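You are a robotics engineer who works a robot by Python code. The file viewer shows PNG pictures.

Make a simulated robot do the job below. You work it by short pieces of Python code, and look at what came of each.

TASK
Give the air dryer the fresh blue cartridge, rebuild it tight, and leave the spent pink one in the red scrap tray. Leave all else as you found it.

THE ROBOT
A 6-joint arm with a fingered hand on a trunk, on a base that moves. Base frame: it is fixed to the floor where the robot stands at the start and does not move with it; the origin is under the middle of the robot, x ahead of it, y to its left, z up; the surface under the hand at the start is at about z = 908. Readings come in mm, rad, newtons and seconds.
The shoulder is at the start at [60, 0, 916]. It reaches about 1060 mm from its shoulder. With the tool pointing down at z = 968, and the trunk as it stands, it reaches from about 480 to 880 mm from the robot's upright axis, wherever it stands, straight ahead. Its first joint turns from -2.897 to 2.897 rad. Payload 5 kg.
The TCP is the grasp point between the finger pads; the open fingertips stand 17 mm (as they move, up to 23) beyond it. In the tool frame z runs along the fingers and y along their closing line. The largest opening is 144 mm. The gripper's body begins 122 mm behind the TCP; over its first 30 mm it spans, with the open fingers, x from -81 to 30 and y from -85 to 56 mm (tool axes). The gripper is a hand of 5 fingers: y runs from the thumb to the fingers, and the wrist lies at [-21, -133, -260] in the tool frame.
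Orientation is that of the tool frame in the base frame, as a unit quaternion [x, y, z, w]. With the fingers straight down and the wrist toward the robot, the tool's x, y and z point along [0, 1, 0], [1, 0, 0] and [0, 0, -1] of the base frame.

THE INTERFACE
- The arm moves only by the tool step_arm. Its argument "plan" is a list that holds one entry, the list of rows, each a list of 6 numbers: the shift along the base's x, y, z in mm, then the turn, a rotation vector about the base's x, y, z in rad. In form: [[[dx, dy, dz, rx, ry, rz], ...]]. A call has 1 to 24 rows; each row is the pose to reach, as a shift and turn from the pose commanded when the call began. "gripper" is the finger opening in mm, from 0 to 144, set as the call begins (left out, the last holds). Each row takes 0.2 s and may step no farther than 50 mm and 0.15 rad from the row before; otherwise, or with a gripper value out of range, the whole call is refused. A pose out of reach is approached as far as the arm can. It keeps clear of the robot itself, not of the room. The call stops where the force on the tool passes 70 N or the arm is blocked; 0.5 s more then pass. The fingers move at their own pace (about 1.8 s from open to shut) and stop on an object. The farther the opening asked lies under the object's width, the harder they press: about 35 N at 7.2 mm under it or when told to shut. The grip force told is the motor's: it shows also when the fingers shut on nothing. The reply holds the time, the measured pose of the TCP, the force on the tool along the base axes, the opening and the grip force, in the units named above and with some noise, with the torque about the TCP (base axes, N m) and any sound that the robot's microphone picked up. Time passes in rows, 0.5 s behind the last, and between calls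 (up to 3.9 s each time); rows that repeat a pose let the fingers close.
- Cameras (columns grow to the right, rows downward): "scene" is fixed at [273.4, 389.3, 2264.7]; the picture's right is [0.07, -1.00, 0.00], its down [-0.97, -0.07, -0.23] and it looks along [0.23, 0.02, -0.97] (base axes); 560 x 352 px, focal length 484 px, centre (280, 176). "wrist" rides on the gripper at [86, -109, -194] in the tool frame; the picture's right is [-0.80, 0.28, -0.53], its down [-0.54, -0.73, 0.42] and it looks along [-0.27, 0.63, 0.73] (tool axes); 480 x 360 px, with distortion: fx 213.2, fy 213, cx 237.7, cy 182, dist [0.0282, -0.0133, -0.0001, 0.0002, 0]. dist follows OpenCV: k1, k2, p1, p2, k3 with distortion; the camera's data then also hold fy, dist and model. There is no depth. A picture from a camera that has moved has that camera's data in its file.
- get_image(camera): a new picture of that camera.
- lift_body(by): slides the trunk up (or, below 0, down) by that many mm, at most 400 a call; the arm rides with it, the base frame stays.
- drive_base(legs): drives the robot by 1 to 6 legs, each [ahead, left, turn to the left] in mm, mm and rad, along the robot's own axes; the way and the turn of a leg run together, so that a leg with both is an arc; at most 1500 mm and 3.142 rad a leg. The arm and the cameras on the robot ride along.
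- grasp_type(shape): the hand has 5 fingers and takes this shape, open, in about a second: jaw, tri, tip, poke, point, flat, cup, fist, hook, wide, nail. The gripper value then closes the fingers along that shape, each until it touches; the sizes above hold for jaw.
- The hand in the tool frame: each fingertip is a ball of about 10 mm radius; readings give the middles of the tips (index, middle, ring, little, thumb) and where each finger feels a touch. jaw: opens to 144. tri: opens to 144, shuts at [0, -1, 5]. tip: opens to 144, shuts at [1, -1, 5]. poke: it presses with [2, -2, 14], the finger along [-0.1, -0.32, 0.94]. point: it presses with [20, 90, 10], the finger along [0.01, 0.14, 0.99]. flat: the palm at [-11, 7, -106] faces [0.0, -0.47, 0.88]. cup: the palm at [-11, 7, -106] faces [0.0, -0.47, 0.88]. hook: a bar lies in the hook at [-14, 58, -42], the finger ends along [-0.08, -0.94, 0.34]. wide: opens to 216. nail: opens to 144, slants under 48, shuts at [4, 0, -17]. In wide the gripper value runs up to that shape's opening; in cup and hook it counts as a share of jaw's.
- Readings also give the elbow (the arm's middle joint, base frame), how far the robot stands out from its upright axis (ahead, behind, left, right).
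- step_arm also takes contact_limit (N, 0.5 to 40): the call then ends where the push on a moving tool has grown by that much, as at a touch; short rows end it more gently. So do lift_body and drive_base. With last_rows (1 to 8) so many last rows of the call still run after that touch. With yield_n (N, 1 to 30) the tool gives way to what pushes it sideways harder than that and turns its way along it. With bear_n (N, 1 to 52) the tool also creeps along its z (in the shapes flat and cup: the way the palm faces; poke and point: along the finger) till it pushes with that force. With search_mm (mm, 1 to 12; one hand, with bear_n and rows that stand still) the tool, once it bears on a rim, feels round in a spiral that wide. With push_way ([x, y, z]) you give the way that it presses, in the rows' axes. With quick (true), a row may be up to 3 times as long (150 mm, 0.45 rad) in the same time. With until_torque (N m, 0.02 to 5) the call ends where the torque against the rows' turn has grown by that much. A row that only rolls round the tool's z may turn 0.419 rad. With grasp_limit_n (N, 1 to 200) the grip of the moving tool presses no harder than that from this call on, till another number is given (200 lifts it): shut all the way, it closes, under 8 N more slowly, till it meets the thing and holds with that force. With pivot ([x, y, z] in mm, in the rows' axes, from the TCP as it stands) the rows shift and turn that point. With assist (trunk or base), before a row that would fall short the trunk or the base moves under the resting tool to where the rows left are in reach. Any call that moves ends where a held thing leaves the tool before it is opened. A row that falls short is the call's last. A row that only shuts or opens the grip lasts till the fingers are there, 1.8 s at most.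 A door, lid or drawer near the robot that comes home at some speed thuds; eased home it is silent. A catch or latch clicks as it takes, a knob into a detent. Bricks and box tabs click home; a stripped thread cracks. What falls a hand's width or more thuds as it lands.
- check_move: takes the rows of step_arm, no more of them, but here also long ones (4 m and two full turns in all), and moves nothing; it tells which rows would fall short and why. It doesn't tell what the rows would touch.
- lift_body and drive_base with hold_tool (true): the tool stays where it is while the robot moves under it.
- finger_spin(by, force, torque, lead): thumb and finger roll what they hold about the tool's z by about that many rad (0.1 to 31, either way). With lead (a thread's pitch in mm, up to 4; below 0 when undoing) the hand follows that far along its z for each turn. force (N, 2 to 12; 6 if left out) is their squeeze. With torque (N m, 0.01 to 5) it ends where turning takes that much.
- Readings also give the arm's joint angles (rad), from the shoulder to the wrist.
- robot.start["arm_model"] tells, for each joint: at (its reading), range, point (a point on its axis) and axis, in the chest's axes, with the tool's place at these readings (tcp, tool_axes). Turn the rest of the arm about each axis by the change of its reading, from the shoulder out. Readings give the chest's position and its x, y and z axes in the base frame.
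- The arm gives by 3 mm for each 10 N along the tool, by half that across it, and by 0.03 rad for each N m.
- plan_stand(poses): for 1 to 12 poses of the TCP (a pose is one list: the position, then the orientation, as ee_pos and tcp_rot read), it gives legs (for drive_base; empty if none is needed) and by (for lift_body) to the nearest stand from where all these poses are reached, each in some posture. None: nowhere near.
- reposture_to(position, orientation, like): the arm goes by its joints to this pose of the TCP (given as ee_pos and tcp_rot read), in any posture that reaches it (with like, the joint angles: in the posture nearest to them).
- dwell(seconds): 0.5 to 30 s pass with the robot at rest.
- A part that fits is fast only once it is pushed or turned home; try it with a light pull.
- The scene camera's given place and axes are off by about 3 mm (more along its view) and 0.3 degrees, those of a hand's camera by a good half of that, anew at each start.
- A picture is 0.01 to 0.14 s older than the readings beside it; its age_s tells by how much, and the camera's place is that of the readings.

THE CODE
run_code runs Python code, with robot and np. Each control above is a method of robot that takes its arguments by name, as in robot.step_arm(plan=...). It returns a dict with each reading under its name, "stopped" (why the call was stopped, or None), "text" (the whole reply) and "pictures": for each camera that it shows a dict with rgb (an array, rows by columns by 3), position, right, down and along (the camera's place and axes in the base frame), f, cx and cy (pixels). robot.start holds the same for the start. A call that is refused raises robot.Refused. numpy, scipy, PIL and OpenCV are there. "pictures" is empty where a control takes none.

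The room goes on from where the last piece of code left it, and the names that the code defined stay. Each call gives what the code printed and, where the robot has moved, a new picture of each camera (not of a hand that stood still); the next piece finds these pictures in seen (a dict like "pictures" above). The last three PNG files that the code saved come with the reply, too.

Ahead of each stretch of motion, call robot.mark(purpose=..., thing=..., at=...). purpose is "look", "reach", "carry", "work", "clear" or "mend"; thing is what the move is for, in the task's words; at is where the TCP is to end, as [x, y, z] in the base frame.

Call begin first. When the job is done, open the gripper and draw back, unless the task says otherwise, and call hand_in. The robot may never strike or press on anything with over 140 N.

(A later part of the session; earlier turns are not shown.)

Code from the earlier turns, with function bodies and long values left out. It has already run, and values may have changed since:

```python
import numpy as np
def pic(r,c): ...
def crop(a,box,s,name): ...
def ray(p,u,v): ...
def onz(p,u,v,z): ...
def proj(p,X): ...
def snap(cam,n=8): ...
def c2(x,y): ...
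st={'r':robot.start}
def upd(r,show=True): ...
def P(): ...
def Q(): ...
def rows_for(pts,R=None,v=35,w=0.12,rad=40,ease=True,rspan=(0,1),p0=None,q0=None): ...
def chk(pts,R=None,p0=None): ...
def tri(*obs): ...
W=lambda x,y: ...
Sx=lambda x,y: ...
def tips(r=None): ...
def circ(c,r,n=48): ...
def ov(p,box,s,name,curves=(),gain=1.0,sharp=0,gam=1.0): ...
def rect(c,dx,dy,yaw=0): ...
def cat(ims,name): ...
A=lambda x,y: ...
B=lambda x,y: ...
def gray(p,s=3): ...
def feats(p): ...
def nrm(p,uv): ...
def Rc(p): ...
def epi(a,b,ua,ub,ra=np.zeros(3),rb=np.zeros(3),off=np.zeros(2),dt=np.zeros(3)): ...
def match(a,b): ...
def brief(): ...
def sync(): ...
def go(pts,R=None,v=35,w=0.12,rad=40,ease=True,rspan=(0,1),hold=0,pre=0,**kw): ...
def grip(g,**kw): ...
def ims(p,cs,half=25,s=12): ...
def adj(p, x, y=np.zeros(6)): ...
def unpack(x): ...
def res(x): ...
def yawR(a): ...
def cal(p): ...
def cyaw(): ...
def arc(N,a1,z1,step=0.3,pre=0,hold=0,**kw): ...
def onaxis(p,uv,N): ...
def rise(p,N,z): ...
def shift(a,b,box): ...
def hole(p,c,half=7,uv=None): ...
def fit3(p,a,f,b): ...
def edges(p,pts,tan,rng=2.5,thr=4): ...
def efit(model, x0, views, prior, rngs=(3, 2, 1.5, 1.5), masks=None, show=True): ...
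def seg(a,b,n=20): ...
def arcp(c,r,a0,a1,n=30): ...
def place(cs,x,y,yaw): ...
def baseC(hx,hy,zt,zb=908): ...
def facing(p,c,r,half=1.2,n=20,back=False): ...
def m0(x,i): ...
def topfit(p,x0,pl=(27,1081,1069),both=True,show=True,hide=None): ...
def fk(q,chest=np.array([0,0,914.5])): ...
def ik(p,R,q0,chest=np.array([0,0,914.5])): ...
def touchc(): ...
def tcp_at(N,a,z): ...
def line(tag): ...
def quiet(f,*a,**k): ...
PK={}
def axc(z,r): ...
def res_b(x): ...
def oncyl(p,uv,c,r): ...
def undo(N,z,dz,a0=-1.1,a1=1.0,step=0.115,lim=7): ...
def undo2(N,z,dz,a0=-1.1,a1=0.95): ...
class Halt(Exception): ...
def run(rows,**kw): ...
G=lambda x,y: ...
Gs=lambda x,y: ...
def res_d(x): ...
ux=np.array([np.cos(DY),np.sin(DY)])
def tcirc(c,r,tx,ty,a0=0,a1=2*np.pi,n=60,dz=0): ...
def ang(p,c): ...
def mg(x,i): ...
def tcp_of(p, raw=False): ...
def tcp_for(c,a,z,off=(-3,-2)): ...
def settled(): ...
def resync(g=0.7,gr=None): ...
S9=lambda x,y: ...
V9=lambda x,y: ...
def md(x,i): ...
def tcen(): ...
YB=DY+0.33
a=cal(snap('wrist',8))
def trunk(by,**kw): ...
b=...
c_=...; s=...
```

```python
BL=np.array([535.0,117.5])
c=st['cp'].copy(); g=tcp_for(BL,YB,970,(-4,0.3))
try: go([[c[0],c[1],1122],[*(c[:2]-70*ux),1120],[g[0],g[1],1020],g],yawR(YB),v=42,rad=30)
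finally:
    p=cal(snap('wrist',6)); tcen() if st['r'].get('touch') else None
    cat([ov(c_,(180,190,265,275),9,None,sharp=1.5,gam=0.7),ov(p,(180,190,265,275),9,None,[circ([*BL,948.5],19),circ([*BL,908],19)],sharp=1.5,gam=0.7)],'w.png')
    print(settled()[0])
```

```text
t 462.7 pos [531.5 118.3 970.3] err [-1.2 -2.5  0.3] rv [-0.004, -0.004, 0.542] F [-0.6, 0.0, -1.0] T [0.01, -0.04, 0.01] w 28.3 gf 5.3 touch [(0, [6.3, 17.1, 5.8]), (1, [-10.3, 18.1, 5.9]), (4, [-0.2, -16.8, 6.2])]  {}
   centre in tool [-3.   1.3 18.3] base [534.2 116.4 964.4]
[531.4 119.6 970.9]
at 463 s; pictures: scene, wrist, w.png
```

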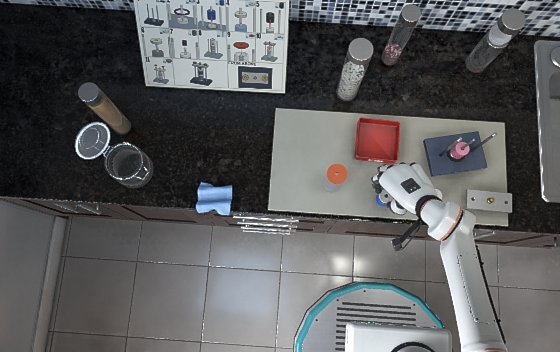

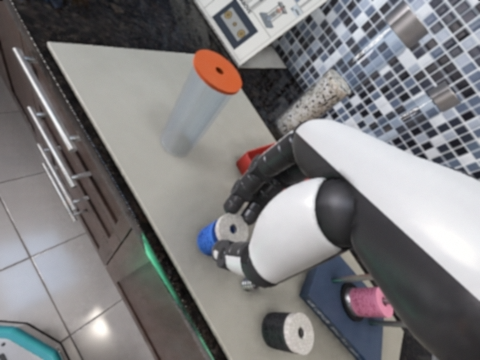

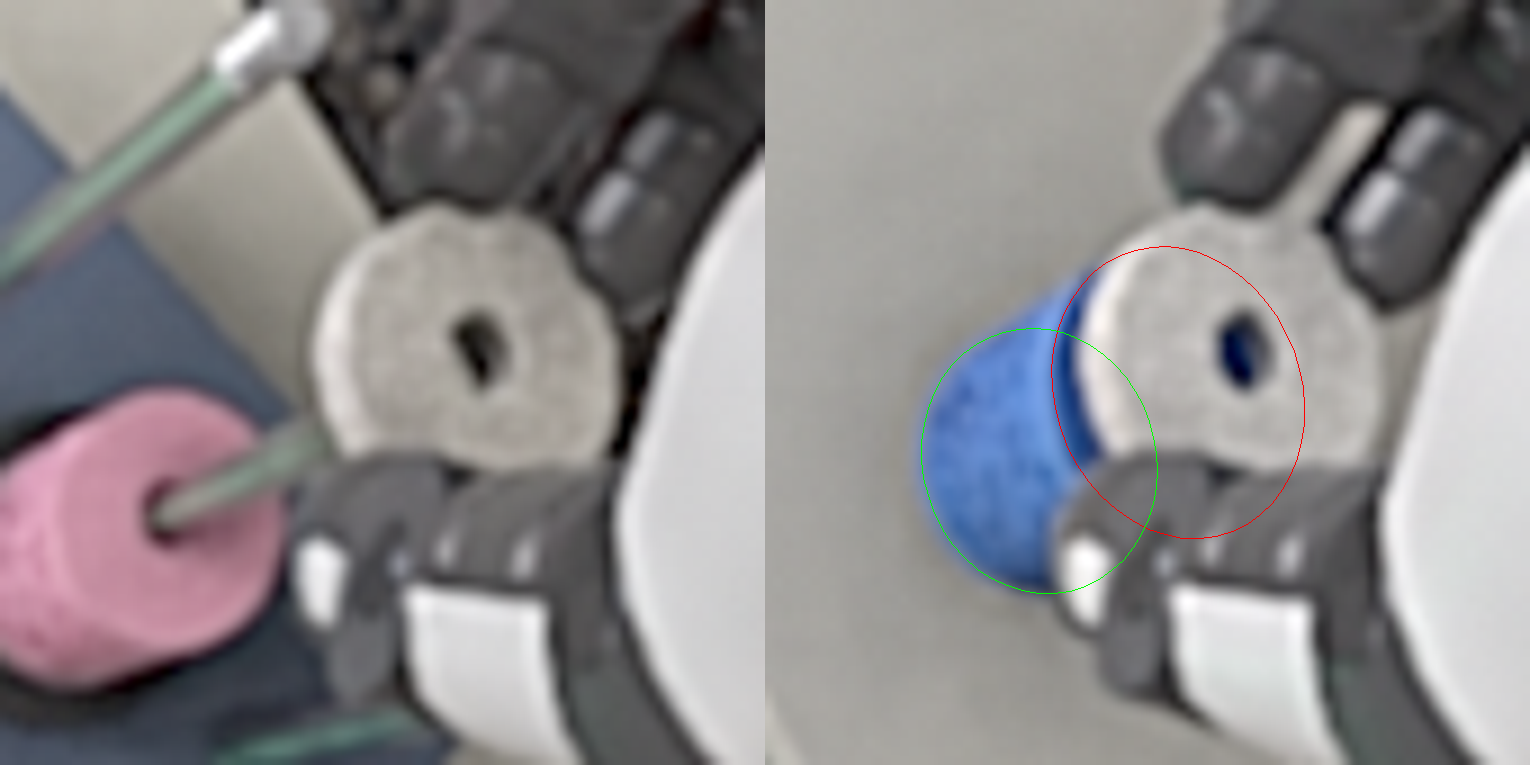

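```python
t,Rt=tcp_of(p); X=onz(p,180+482/9,190+347/9,t[2]-4); print(X,Rt.inv().apply(X-t))
d=BL-X[:2]; print(d)
r=go([st['cp']+[d[0]+0.8,d[1],-17]],None,v=2.2,ease=False,contact_limit=1.5)
q=cal(snap('wrist',8))
ov(q,(180,190,265,275),9,'w.png',[circ([*BL,954.5],19),circ([*BL,908],19),circ([*BL,954.5],5)],sharp=1.5,gam=0.7)
```

```text
[534.  118.6 966.9] [-2.1  1.7  4. ]
[ 1.  -1.1]
t 464.5 pos [532.5 120.1 961.1] err [-1.1 -0.1 -0.1] rv [-0.004, -0.004, 0.542] F [0.9, 0.5, 0.0] T [-0.01, -0.01, -0.01] w 28.6 gf 4.9 touch [(0, [6.2, 16.8, 4.9]), (1, [-9.9, 18.5, 5.9]), (4, [-0.6, -16.6, 5.0])] stopped in row 6: the force on the tool changed by as much as was asked; th {}
at 464 s; pictures: scene, wrist, w.png
```

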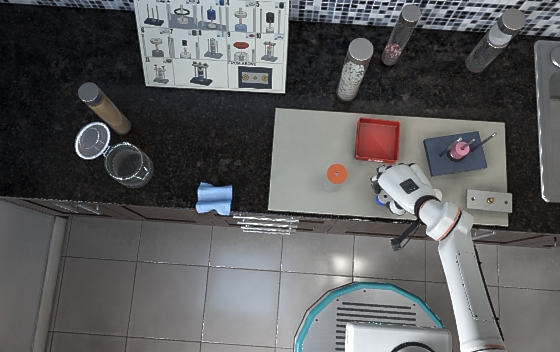

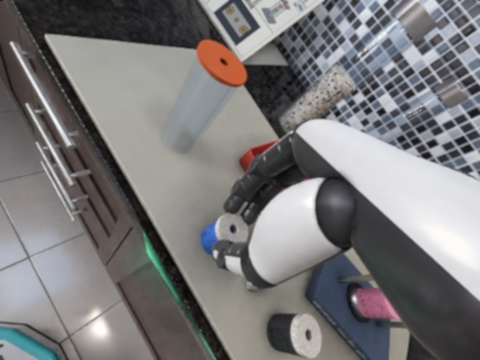

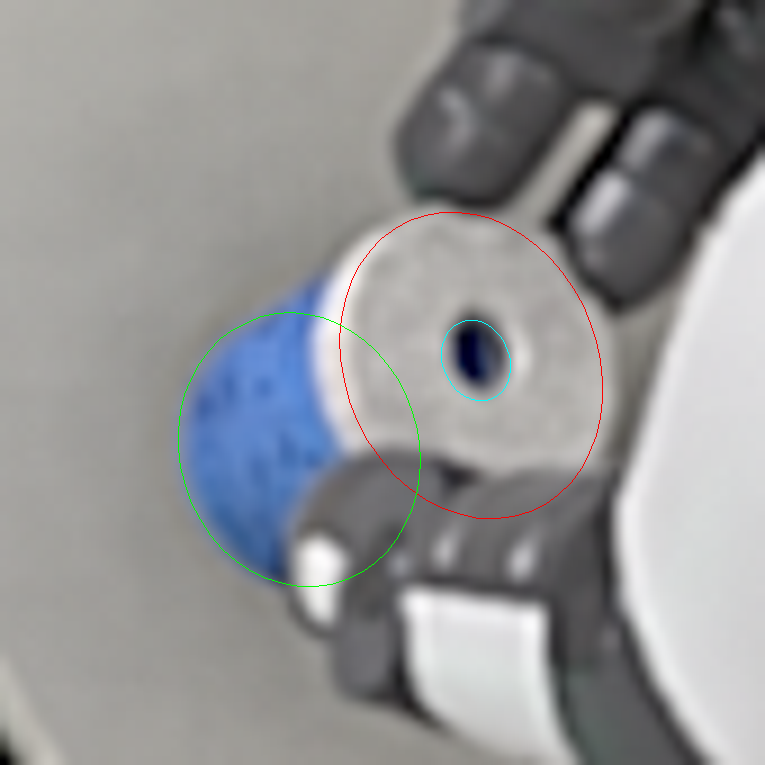

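```python
robot.mark(purpose='clear',thing='lower felt disc',at=[533,120,1000])
go([st['cp']+[0,0,-1]],None,hold=2,gripper=56)
q=cal(snap('wrist',12)); PK['blue_park']=(P(),Q(),st['cp'].copy(),q)
robot.mark(purpose='reach',thing='spent pink cartridge',at=[678,-82,983])
C=np.array([680.0,-86.6])
g=tcp_for(C,YB,1068,(-4,0))
c=st['cp'].copy()
go([[c[0],c[1],1125],[g[0],g[1],1135],g],yawR(YB),v=42,rad=55)
resync(0.5)
p=cal(snap('wrist',8))
cat([ov(q,(180,190,265,275),9,None,[circ([*BL,954.5],19),circ([*BL,908],19),circ([*BL,954.5],5)],sharp=1.5,gam=0.7),ov(p,(165,190,265,275),9,None,[axc(983.7,19),axc(1060,4)],sharp=1.5,gam=0.7)],'w.png')
```

```text
t 465.5 pos [533.7 117.6 959.1] err [ 0.1 -2.6 -1.1] rv [-0.001, -0.004, 0.542] F [-0.03, -0.15, 0.57] T [0.0, 0.0, 0.03] w 44.5 gf 0.1 touch []  {}
t 468.9 pos [ 675.8  -87.4 1064.3] err [-2.1 -4.2 -3.7] rv [-0.001, -0.004, 0.541] F [0.6, 0.1, -0.6] T [-0.01, 0.03, 0.01] w 54.3 gf 0.1 touch []  {}
   settled [ 674.2  -86.2 1064.3] err [-3.7 -3.  -3.7] [-0.0, -0.003, -0.002]
at 469 s; pictures: scene, wrist, w.png
```

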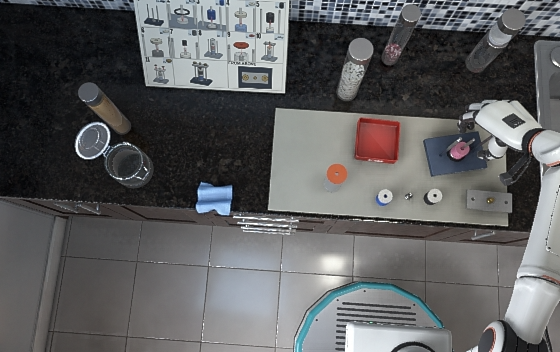

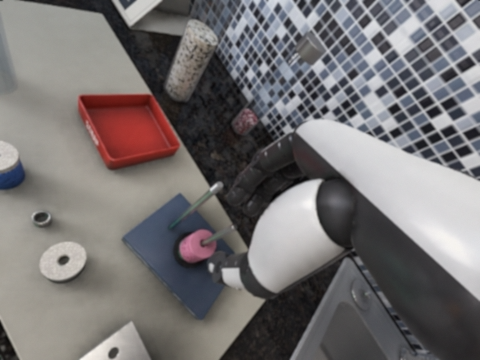

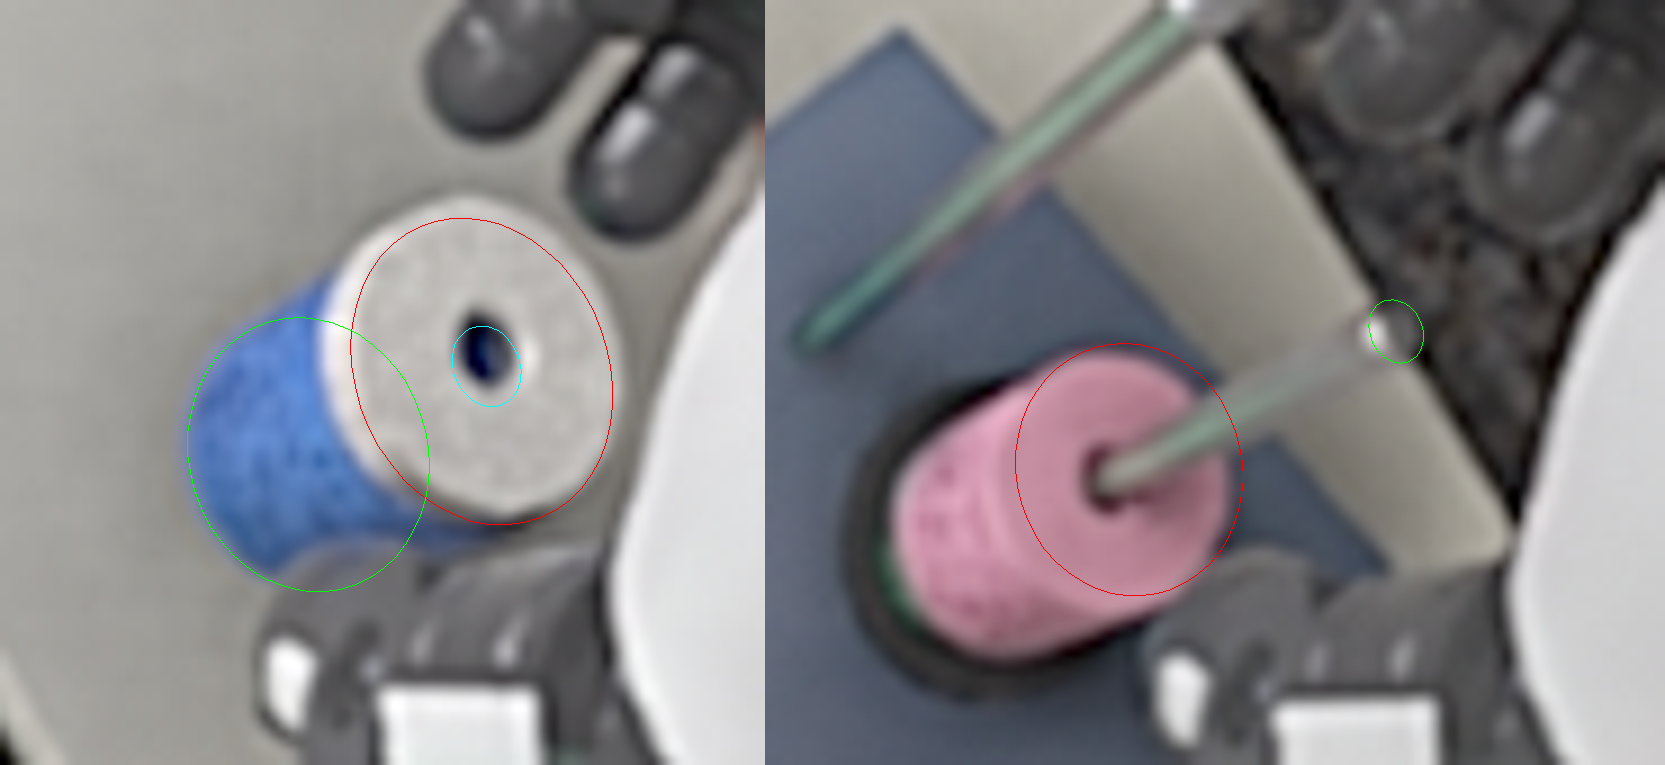

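```python
t,Rt=tcp_of(p); X=onz(p,165+(1106-765)/9,190+478/9,983.7); print(X,Rt.inv().apply(X-t))
d=Rt.apply(Rt.inv().apply(X-t)-[-4,0,0]); print(d)
go([st['cp']+[d[0],d[1],-12]],yawR(YB),v=6)
z=0.5*(P()[2]+settled()[0][2]); print(z)
r=trunk(983.5-z,contact_limit=2)
p=cal(snap('wrist',8)); print(settled()[0])
ov(p,(170,140,290,270),7,'w.png',[axc(983.7,19)],sharp=1.5,gam=0.7)
```

```text
[675.2 -85.7 983.7] [ 0.   0.9 80.6]
[ -1.1   3.9 -80.6]
t 469.9 pos [ 674.4  -81.2 1053.7] err [-0.6 -0.4 -0.4] rv [-0.001, -0.004, 0.541] F [0.4, 0.2, 0.1] T [-0.04, -0.01, 0.04] w 54.3 gf 0.0 touch []  {}
1054.8551177679028
trunk t 474.8 dz -68.6 pos [674.4 -81.4 983.2] moved [  0.   -0.2 -70.5] F [-0.6, -0.3, 0.3] w 54.3 gf 0.2 touch [] None [-338.0, 252.0]
[676.4 -81.  983.9]
at 475 s; pictures: scene, wrist, w.png
```

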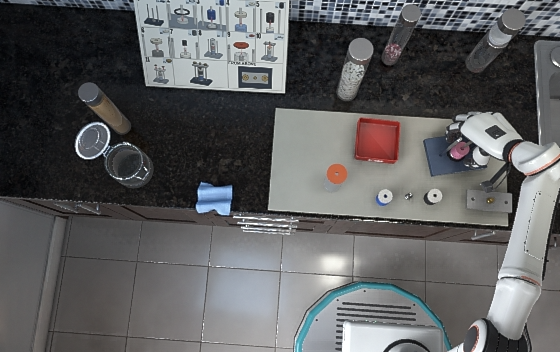

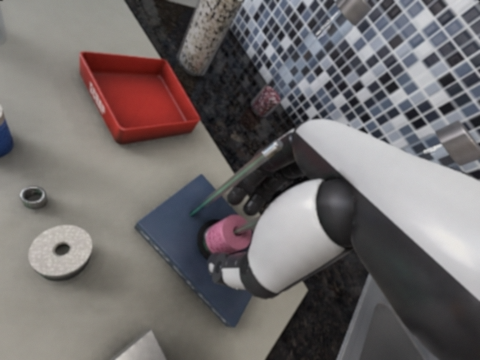

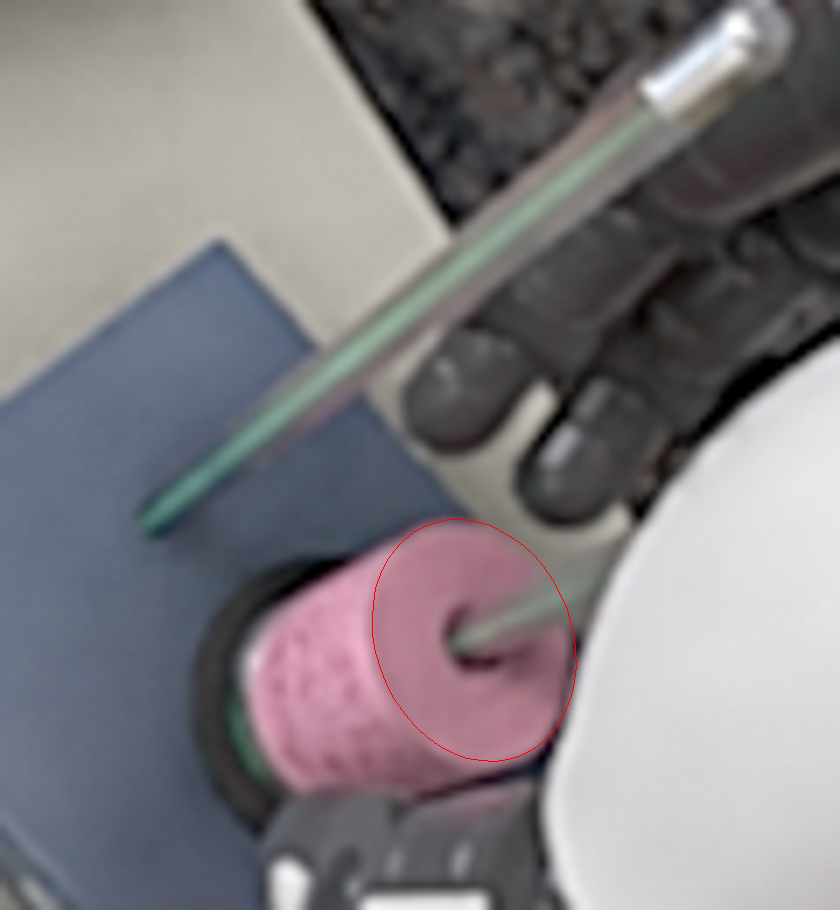

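```python
grip(16,grasp_limit_n=6); s_=tcen()
if s_ is None or np.linalg.norm(st['r']['mean force'])>2: raise Halt('grip')
a=cal(snap('wrist',8)); PK['pink_grasp']=(P(),Q(),st['cp'].copy(),a)
robot.mark(purpose='carry',thing='spent pink cartridge to the red scrap tray',at=[705,143,955])
try: trunk(130,contact_limit=3)
finally:
    b=cal(snap('wrist',8)); s=cal(snap('scene',8)); PK['pink_up']=b
    cat([ov(a,(180,190,265,275),7,None,sharp=1.5,gam=0.7),ov(b,(170,190,265,285),7,None,sharp=1.5,gam=0.7),ov(s,(435,115,500,180),10,None)],'w.png')
tcen()
```

```text
t 476.1 pos [674.5 -81.4 982.7] err [-0.5 -0.6 -0.1] rv [-0.001, -0.004, 0.541] F [-0.21, -0.24, 0.35] T [0.0, 0.01, -0.01] w 32.4 gf 4.6 touch [(0, [3.5, 16.5, 5.6]), (1, [-15.9, 18.2, 4.6]), (4, [-0.7, -16.7, 4.3])]  {}
   centre in tool [-7.6  1.  19. ] base [679.3 -87.4 977.9]
trunk t 484.7 dz 125.3 pos [ 674.7  -82.8 1112.2] moved [  0.2  -1.4 129.5] F [-0.6, -0.3, -0.3] w 28.3 gf 4.7 touch [(0, [2.6, 15.8, 5.1]), (1, [-15.0, 18.2, 5.2]), (4, [-2.1, -16.9, 4.2])] None [-468.0, 122.0]
   centre in tool [-8.4  0.7 18.7] base [ 679.7  -89.7 1107.4]
at 485 s; pictures: scene, wrist, w.png
```

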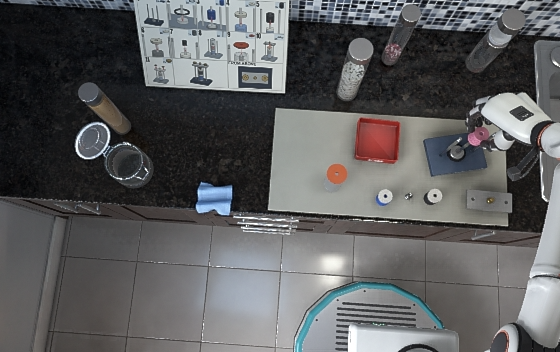

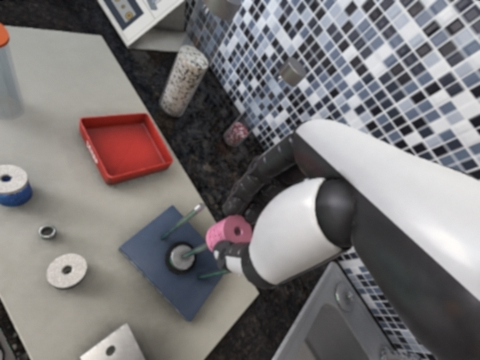

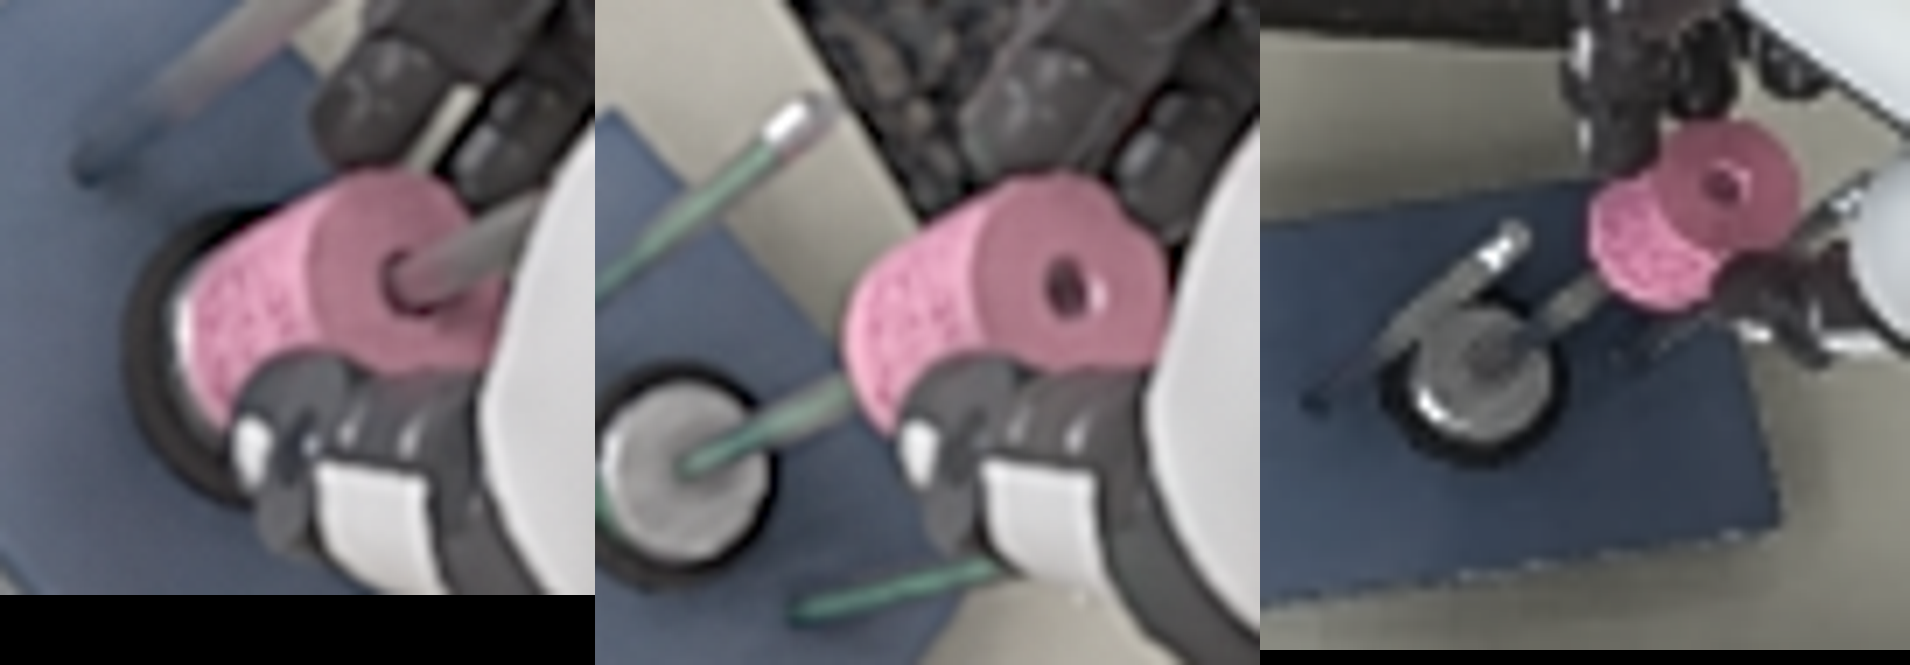

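```python
c=st['cp'].copy()
go([[c[0],c[1],1160],[692,146,1130],[692,146,963]],yawR(YB),v=40,rad=45)
resync(0.6); p=cal(snap('wrist',6))
r=go([[692,146,942]],yawR(YB),v=3,ease=False,contact_limit=1.5)
q=cal(snap('wrist',6))
cat([ov(w,(150,140,300,310),5,None,sharp=1.5,gam=0.7) for w in (p,q)],'w.png')
```

```text
t 488.0 pos [690.  144.4 961.6] err [-2.  -1.6 -1.4] rv [-0.001, -0.004, 0.541] F [0.4, -0.5, -0.4] T [0.01, 0.0, -0.01] w 27.8 gf 3.7 touch [(0, [3.4, 16.0, 6.2]), (1, [-14.6, 18.4, 6.4]), (4, [-0.9, -17.5, 4.3])]  {}
   settled [690.3 146.2 960.8] err [-1.7  0.2 -2.2] [-0.002, -0.004, -0.001]
t 489.3 pos [691.5 146.9 955.2] err [0.2 0.8 0. ] rv [-0.001, -0.004, 0.541] F [0.1, -0.6, 0.5] T [-0.06, -0.03, 0.02] w 27.8 gf 4.1 touch [(0, [2.8, 15.9, 4.9]), (1, [-13.6, 17.9, 5.9]), (4, [-0.6, -16.9, 4.0])] stopped in row 4: the force on the tool changed by as much as was asked; th {}
at 489 s; pictures: scene, wrist, w.png
```

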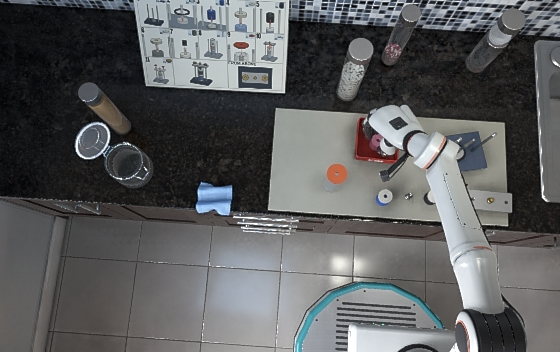

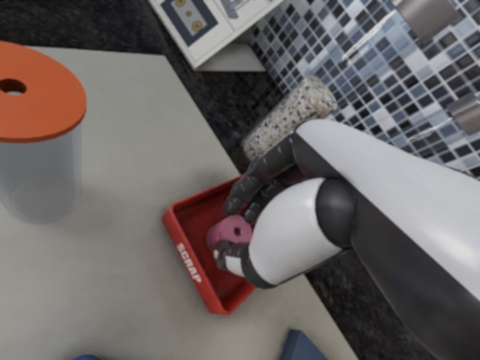

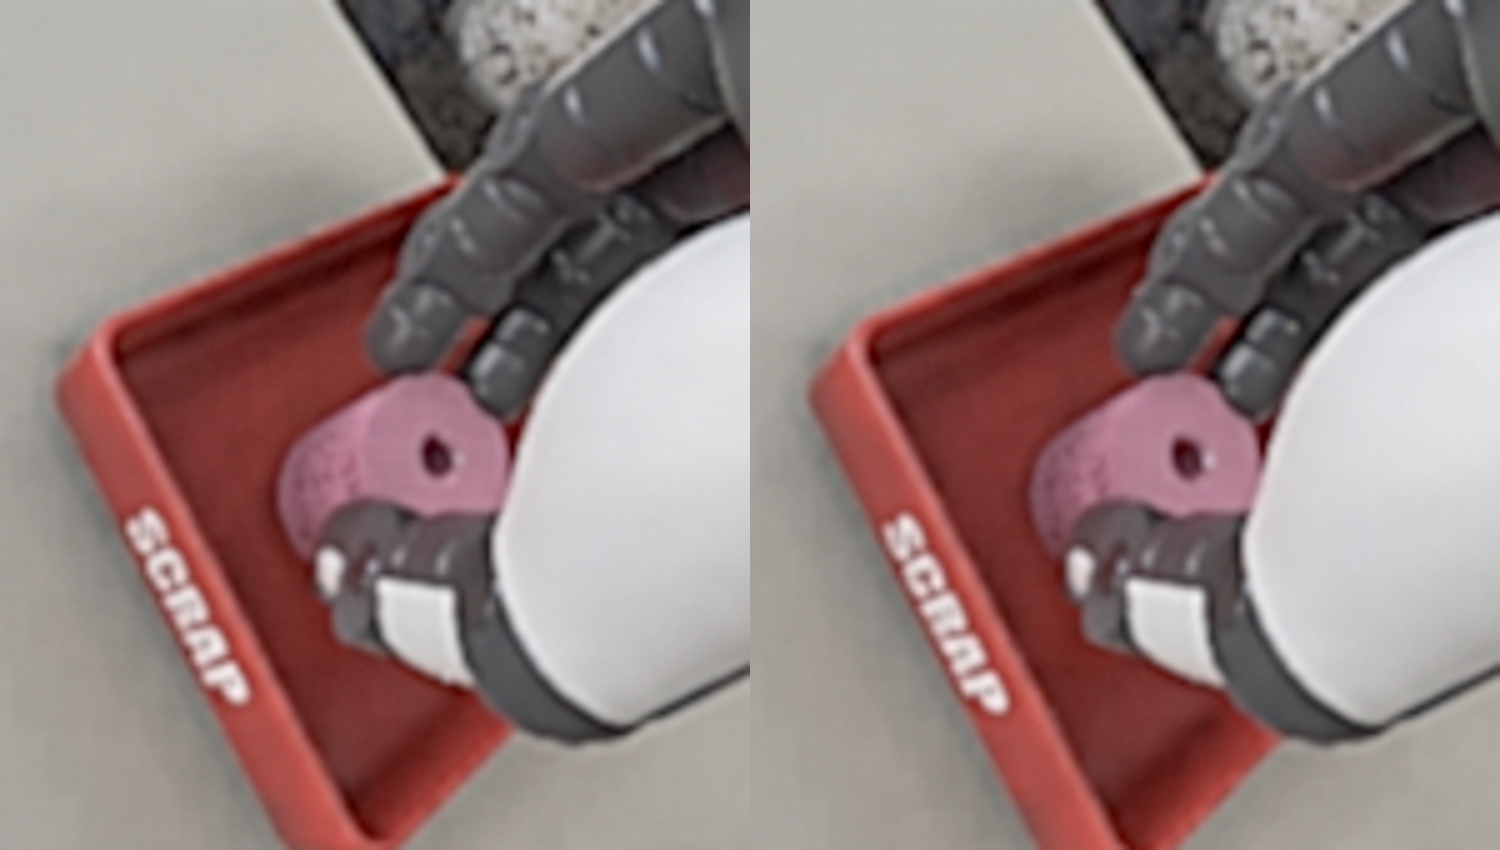

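```python
robot.mark(purpose='clear',thing='spent pink cartridge',at=[692,146,1000])
go([st['cp']+[0,0,-0.5]],None,hold=2,gripper=46)
robot.mark(purpose='reach',thing='fresh blue cartridge with the lower felt disc',at=[533,120,950])
g=tcp_for(BL,YB,980,(-3.5,0)); c=st['cp'].copy()
go([[c[0],c[1],1020],[g[0],g[1],1020],g],yawR(YB),v=36,rad=35,gripper=60)
resync(0.6)
p=cal(snap('wrist',8))
ov(p,(180,190,265,275),9,'w.png',[circ([*BL,954.5],19),circ([*BL,908],19),circ([*BL,954.5],5)],sharp=1.5,gam=0.7)
```

```text
t 491.0 pos [690.8 147.3 956.6] err [-0.5  1.2  1.9] rv [-0.001, -0.004, 0.541] F [-0.05, -0.1, -0.01] T [-0.02, 0.0, 0.03] w 44.0 gf 0.0 touch []  {}
t 493.4 pos [531.5 122.2 980.7] err [-1.7  1.7  0.7] rv [-0.001, 0.004, 0.542] F [-1.2, 0.1, -0.6] T [-0.01, -0.02, 0.02] w 58.4 gf 0.1 touch []  {}
   settled [532.1 122.6 980.5] err [-1.1  2.1  0.5] [-0.002, 0.003, -0.0]
at 493 s; pictures: scene, wrist, w.png
```

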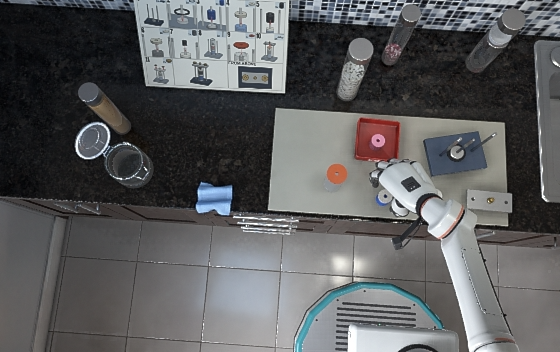

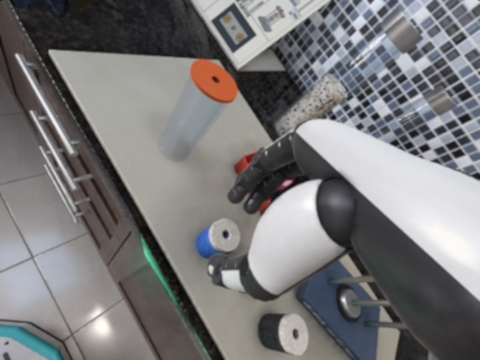

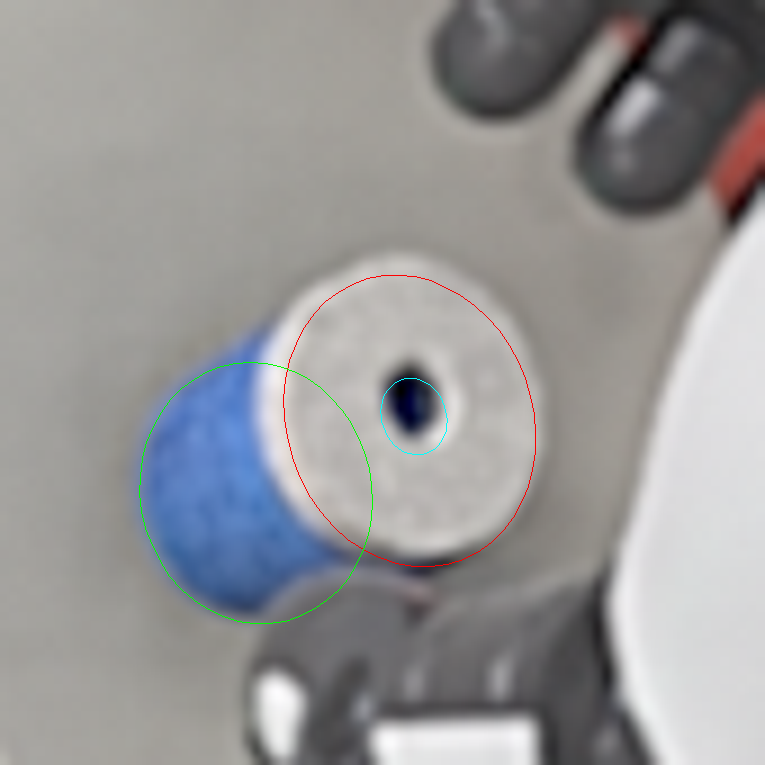

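```python
BL=np.array([535.8,118.0])
go([tcp_for(BL,YB,950,(-3.5,0))+[1,0,-0.5]],yawR(YB),v=9)
if st['r'].get('touch') or np.linalg.norm(st['r']['ft_force'])>2.5: raise Halt('touch')
a=cal(snap('wrist',8))
grip(16,grasp_limit_n=6); tcen()
b=cal(snap('wrist',8)); PK['blue_grasp']=(P(),Q(),st['cp'].copy(),b)
cat([ov(w,(185,190,265,270),9,None,[circ([*BL,954.5],19),circ([*BL,908],19)],sharp=1.5,gam=0.7) for w in (a,b)],'w.png')
```

```text
t 494.8 pos [535.2 119.5 950. ] err [ 0.2 -1.5  0.5] rv [-0.001, 0.004, 0.544] F [-0.1, 0.1, -0.2] T [0.0, 0.02, -0.02] w 58.4 gf 0.2 touch []  {}
t 496.9 pos [537.6 118.8 950.1] err [ 2.6 -2.2  0.6] rv [-0.003, 0.003, 0.542] F [-0.15, 0.13, 0.34] T [-0.02, -0.01, -0.02] w 31.7 gf 3.3 touch [(0, [5.9, 17.8, 5.0]), (1, [-11.1, 18.3, 5.2]), (4, [-2.3, -16.8, 3.4])]  {}
   centre in tool [-3.1  1.7 18.5] base [540.6 117.  945.6]
at 497 s; pictures: scene, wrist, w.png
```

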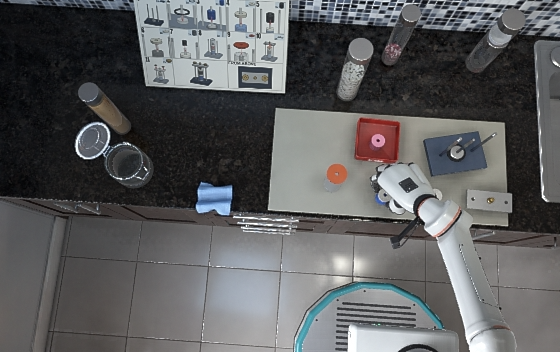

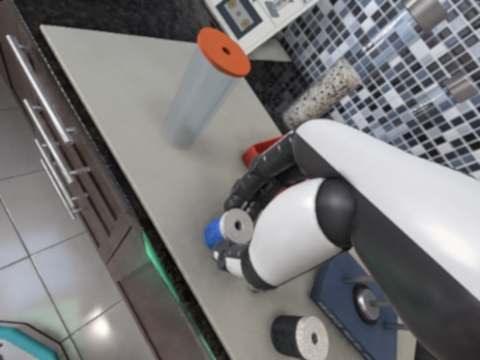

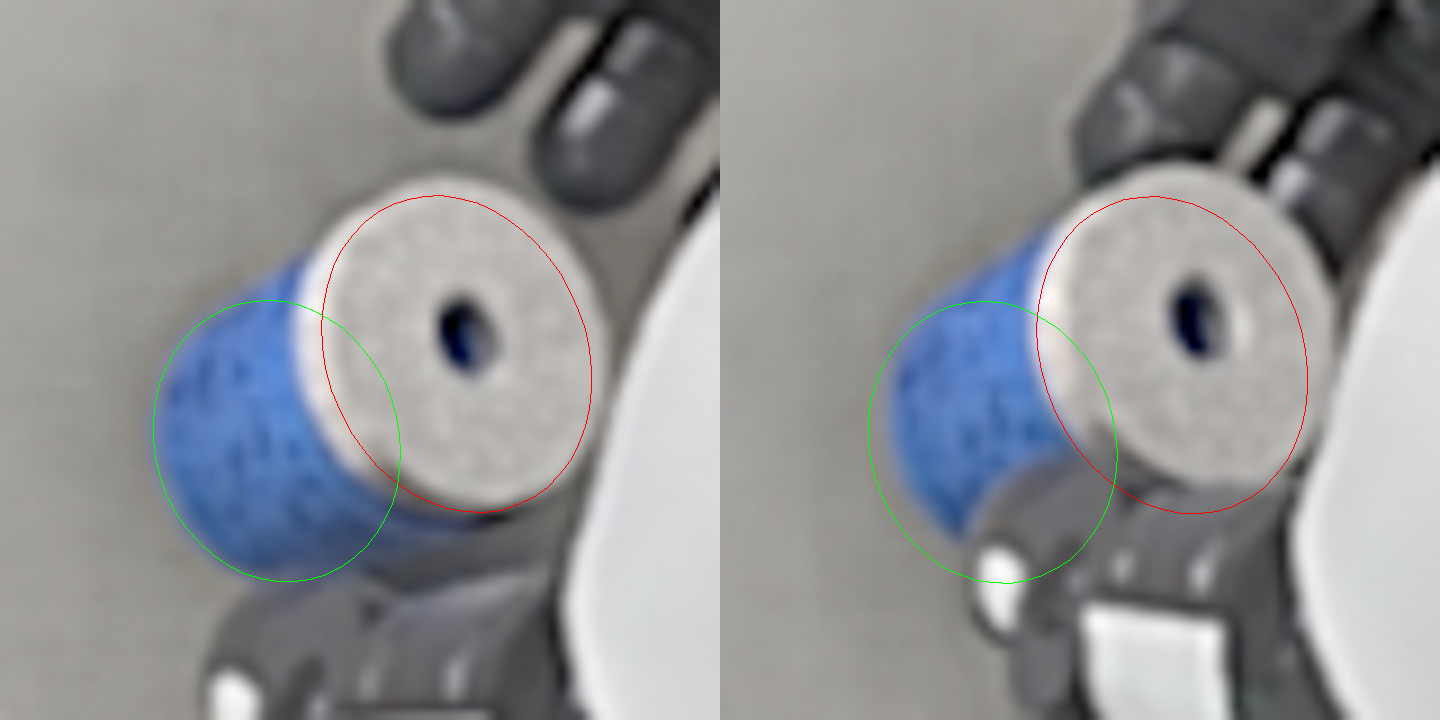

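```python
robot.mark(purpose='carry',thing='fresh blue cartridge with the lower felt disc onto the centre pin',at=[677,-84,986])
g=tcp_for(C,YB,1114,(-4,2)); c=st['cp'].copy()
go([[c[0],c[1],1040],[g[0]-20,g[1]+40,1175],[g[0],g[1],1165],g],yawR(YB),v=36,rad=45); tcen()
resync(0.6)
p=cal(snap('wrist',12)); s=cal(snap('scene',12))
cat([ov(p,(155,190,265,285),9,None,[axc(943.7,19),axc(935,26),seg([*C,943.7],[*C,1060])],sharp=1.5,gam=0.7),ov(s,(435,115,500,180),13,None,[seg([*C,943.7],[*C,1060])])],'w.png')
```

```text
t 500.9 pos [ 677.6  -85.8 1114. ] err [ 1.4 -1.6  0. ] rv [-0.003, 0.0, 0.546] F [-0.1, -0.2, -0.3] T [0.0, -0.05, -0.02] w 30.6 gf 6.2 touch [(0, [6.2, 18.3, 5.6]), (1, [-10.7, 18.1, 5.0]), (4, [-1.3, -17.2, 4.0])]  {}
   centre in tool [-2.1  1.5 18.7] base [ 680.   -86.8 1109.1]
   settled [ 679.8  -84.9 1115. ] err [ 3.6 -0.7  1. ] [-0.0, 0.0, -0.001]
at 501 s; pictures: scene, wrist, w.png
```

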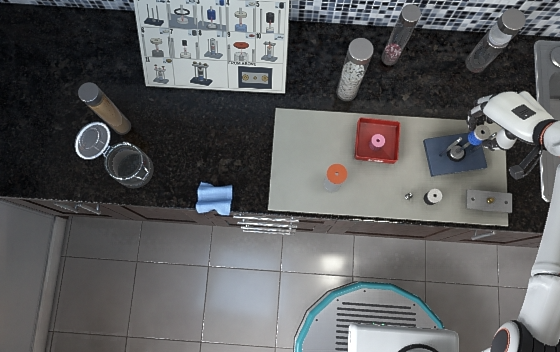

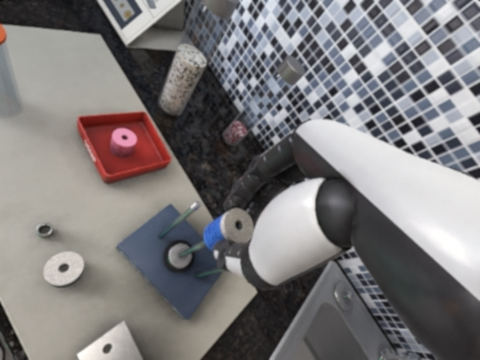

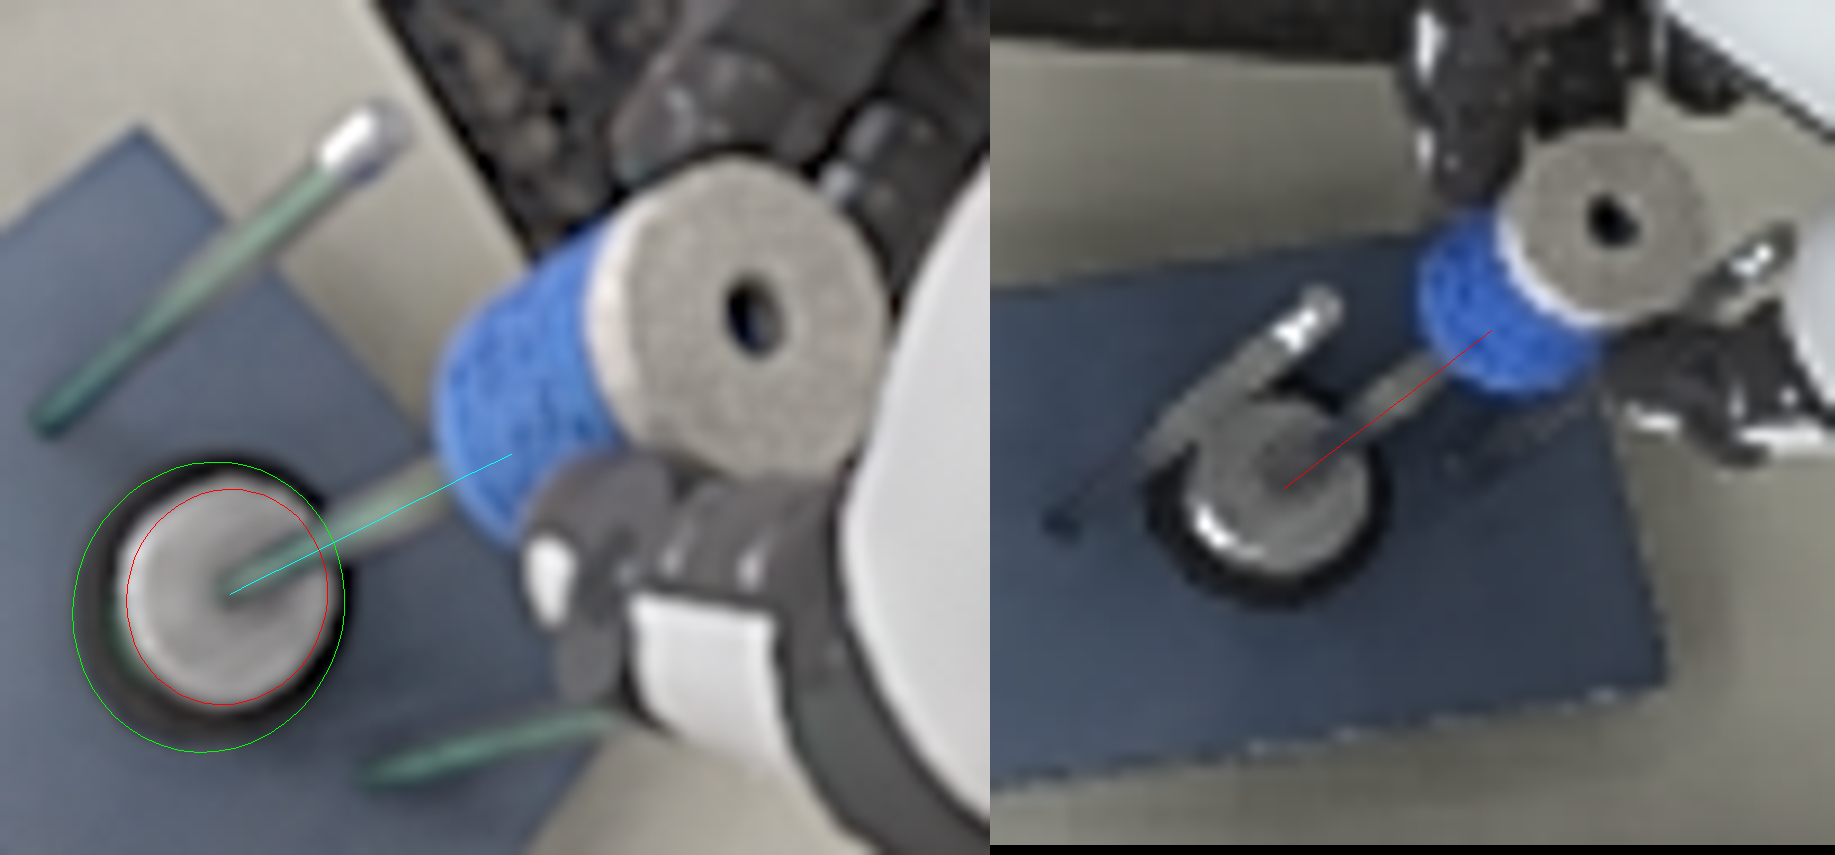

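```python
def fit_cyl(p,c0,zb,zt,r=19.2,span=(-1.2,0.35),show=True):
    # bottom rim (side toward the camera, left of the thumb) and top bore
    def m(x,i):
        a=ang(p,np.array([*x[:2],zb])); return [arcp([x[0],x[1],zb],r,a+span[0],a+span[1],40)]
    x=efit(m,c0,[p],[4,4],show=False); return x,m(x,0)
def fit_ring(p,c0,z=935.,r=25.8):
    def m(x,i):
        a=ang(p,np.array([*x[:2],z])); return [arcp([x[0],x[1],z-3],x[2],a-1.9,a+1.9,70)]
    x=efit(m,[*c0,r],[p],[4,4,1],show=False); return x,m(x,0)
t,Rt=tcp_of(p); print(t)
xb,cb=fit_cyl(p,C+[3,1],t[2]-42,0,span=(-1.45,0.4)); xr,cr=fit_ring(p,C); print('wrist bottom',xb,'ring',xr,'top',onz(p,155+760/9,190+318/9,t[2]+4.4),'pin foot',onz(p,155+228/9,190+587/9,943.7))
xs_,cs_=fit_cyl(s,C+[3,1],t[2]-42,0,span=(-1.4,1.4)); xrs,crs=fit_ring(s,C); print('scene bottom',xs_,'ring',xrs,'top',onz(s,435+(1615-990)/13,115+220/13,t[2]+4.4))
for nm,dz in (('pink_up',41.5),('carbon_up',43.2)):
    w=PK[nm]; tt=tcp_of(w)[0]; print(nm,tt,fit_cyl(w,C,tt[2]-dz,0,span=(-1.45,0.4))[0],fit_ring(w,C)[0])
for nm in ('pink_grasp','disc_grasp','carbon_grasp','spring_grasp'):
    w=PK[nm][3]; print(nm,fit_ring(w,C)[0])
cat([ov(p,(155,190,265,285),9,None,cb+cr,sharp=1.5,gam=0.7),ov(s,(435,115,500,180),13,None,cs_+crs)],'w.png')
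```

```text
[ 679.8  -84.9 1115. ]
wrist bottom [682.4 -85.8] ring [682.3 -86.2  27.2] top [ 685.2  -86.  1119.4] pin foot [680.3 -85.3 943.7]
scene bottom [682.2 -85.9] ring [682.7 -86.2  27. ] top [ 683.8  -87.  1119.4]
pink_up [ 675.9  -81.  1113. ] [679.3 -86.7] [680.1 -86.5  27.1]
carbon_up [ 678.4  -80.3 1115.7] [682.7 -83.8] [678.  -86.9  23.6]
pink_grasp [681.4 -86.7  27.4]
disc_grasp [681.1 -86.3  27.5]
carbon_grasp [679.2 -85.8  27.2]
spring_grasp [679.6 -86.9  27.2]
at 501 s; pictures: w.png
```

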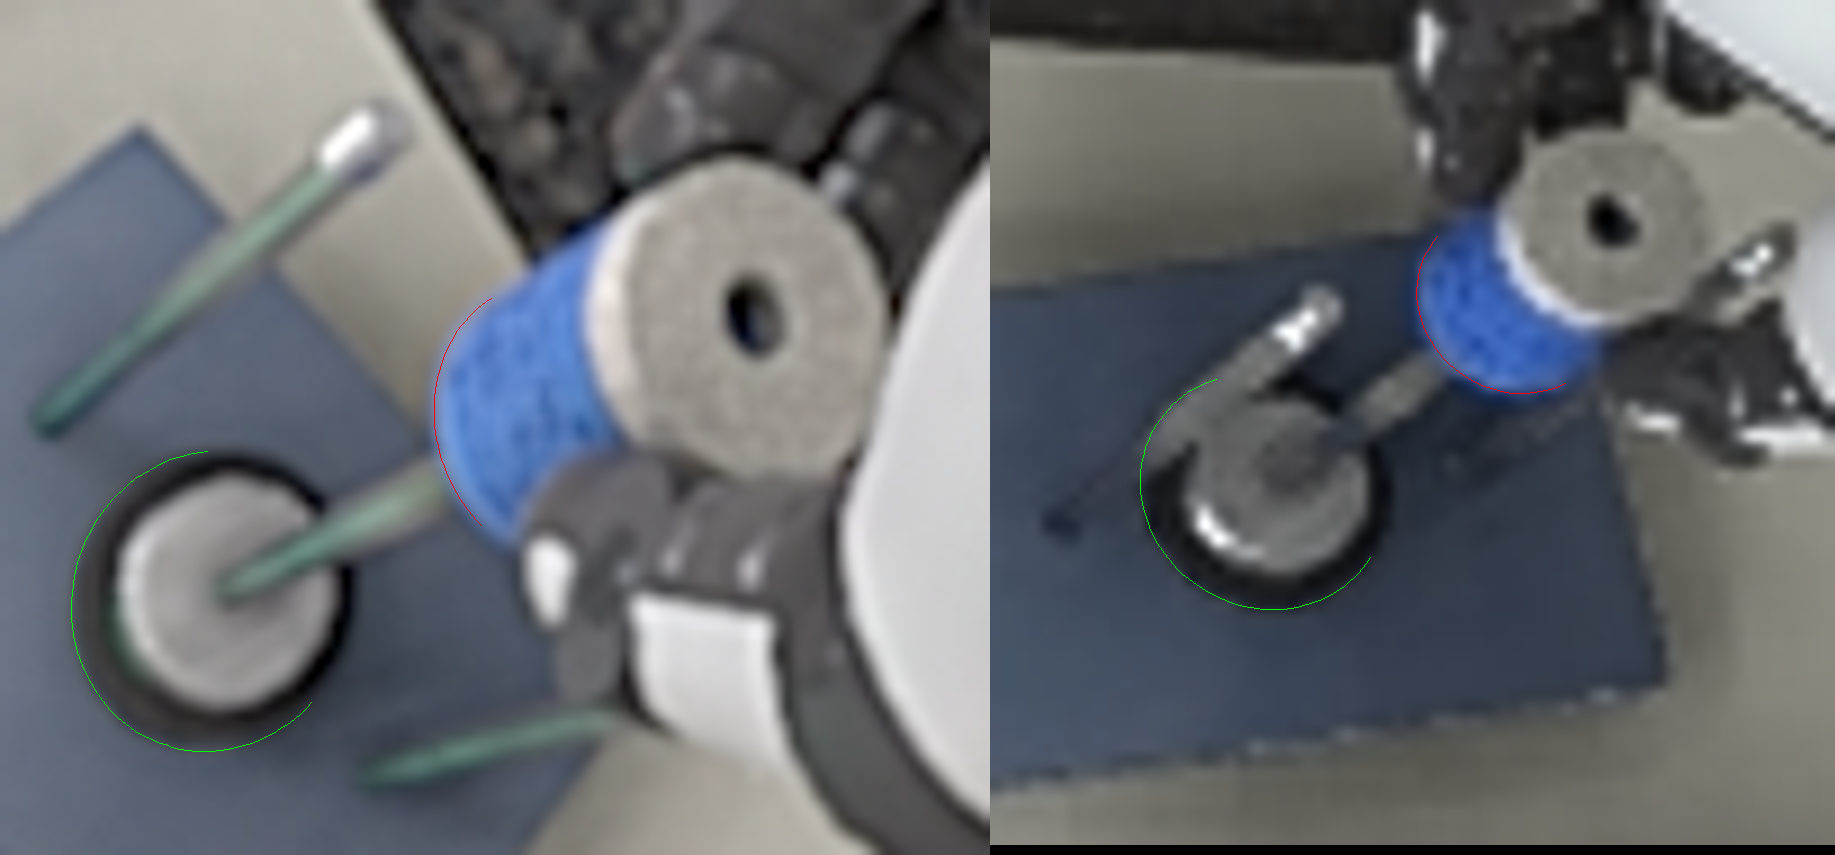

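```python
try: r=trunk(-68,contact_limit=2)
finally:
    q=cal(snap('wrist',8)); s=cal(snap('scene',8))
    cat([ov(q,(165,190,265,285),9,None,sharp=1.5,gam=0.7),ov(s,(435,115,500,180),13,None)],'w.png')
```

```text
trunk t 505.6 dz -67.7 pos [ 678.1  -87.3 1045.6] moved [  0.5  -1.5 -68.4] F [-0.8, 0.2, 0.0] w 29.9 gf 6.2 touch [(0, [6.4, 17.1, 5.6]), (1, [-11.3, 18.7, 5.3]), (4, [-2.6, -18.1, 4.7])] None [-397.0, 193.0]
at 506 s; pictures: scene, wrist, w.png
```

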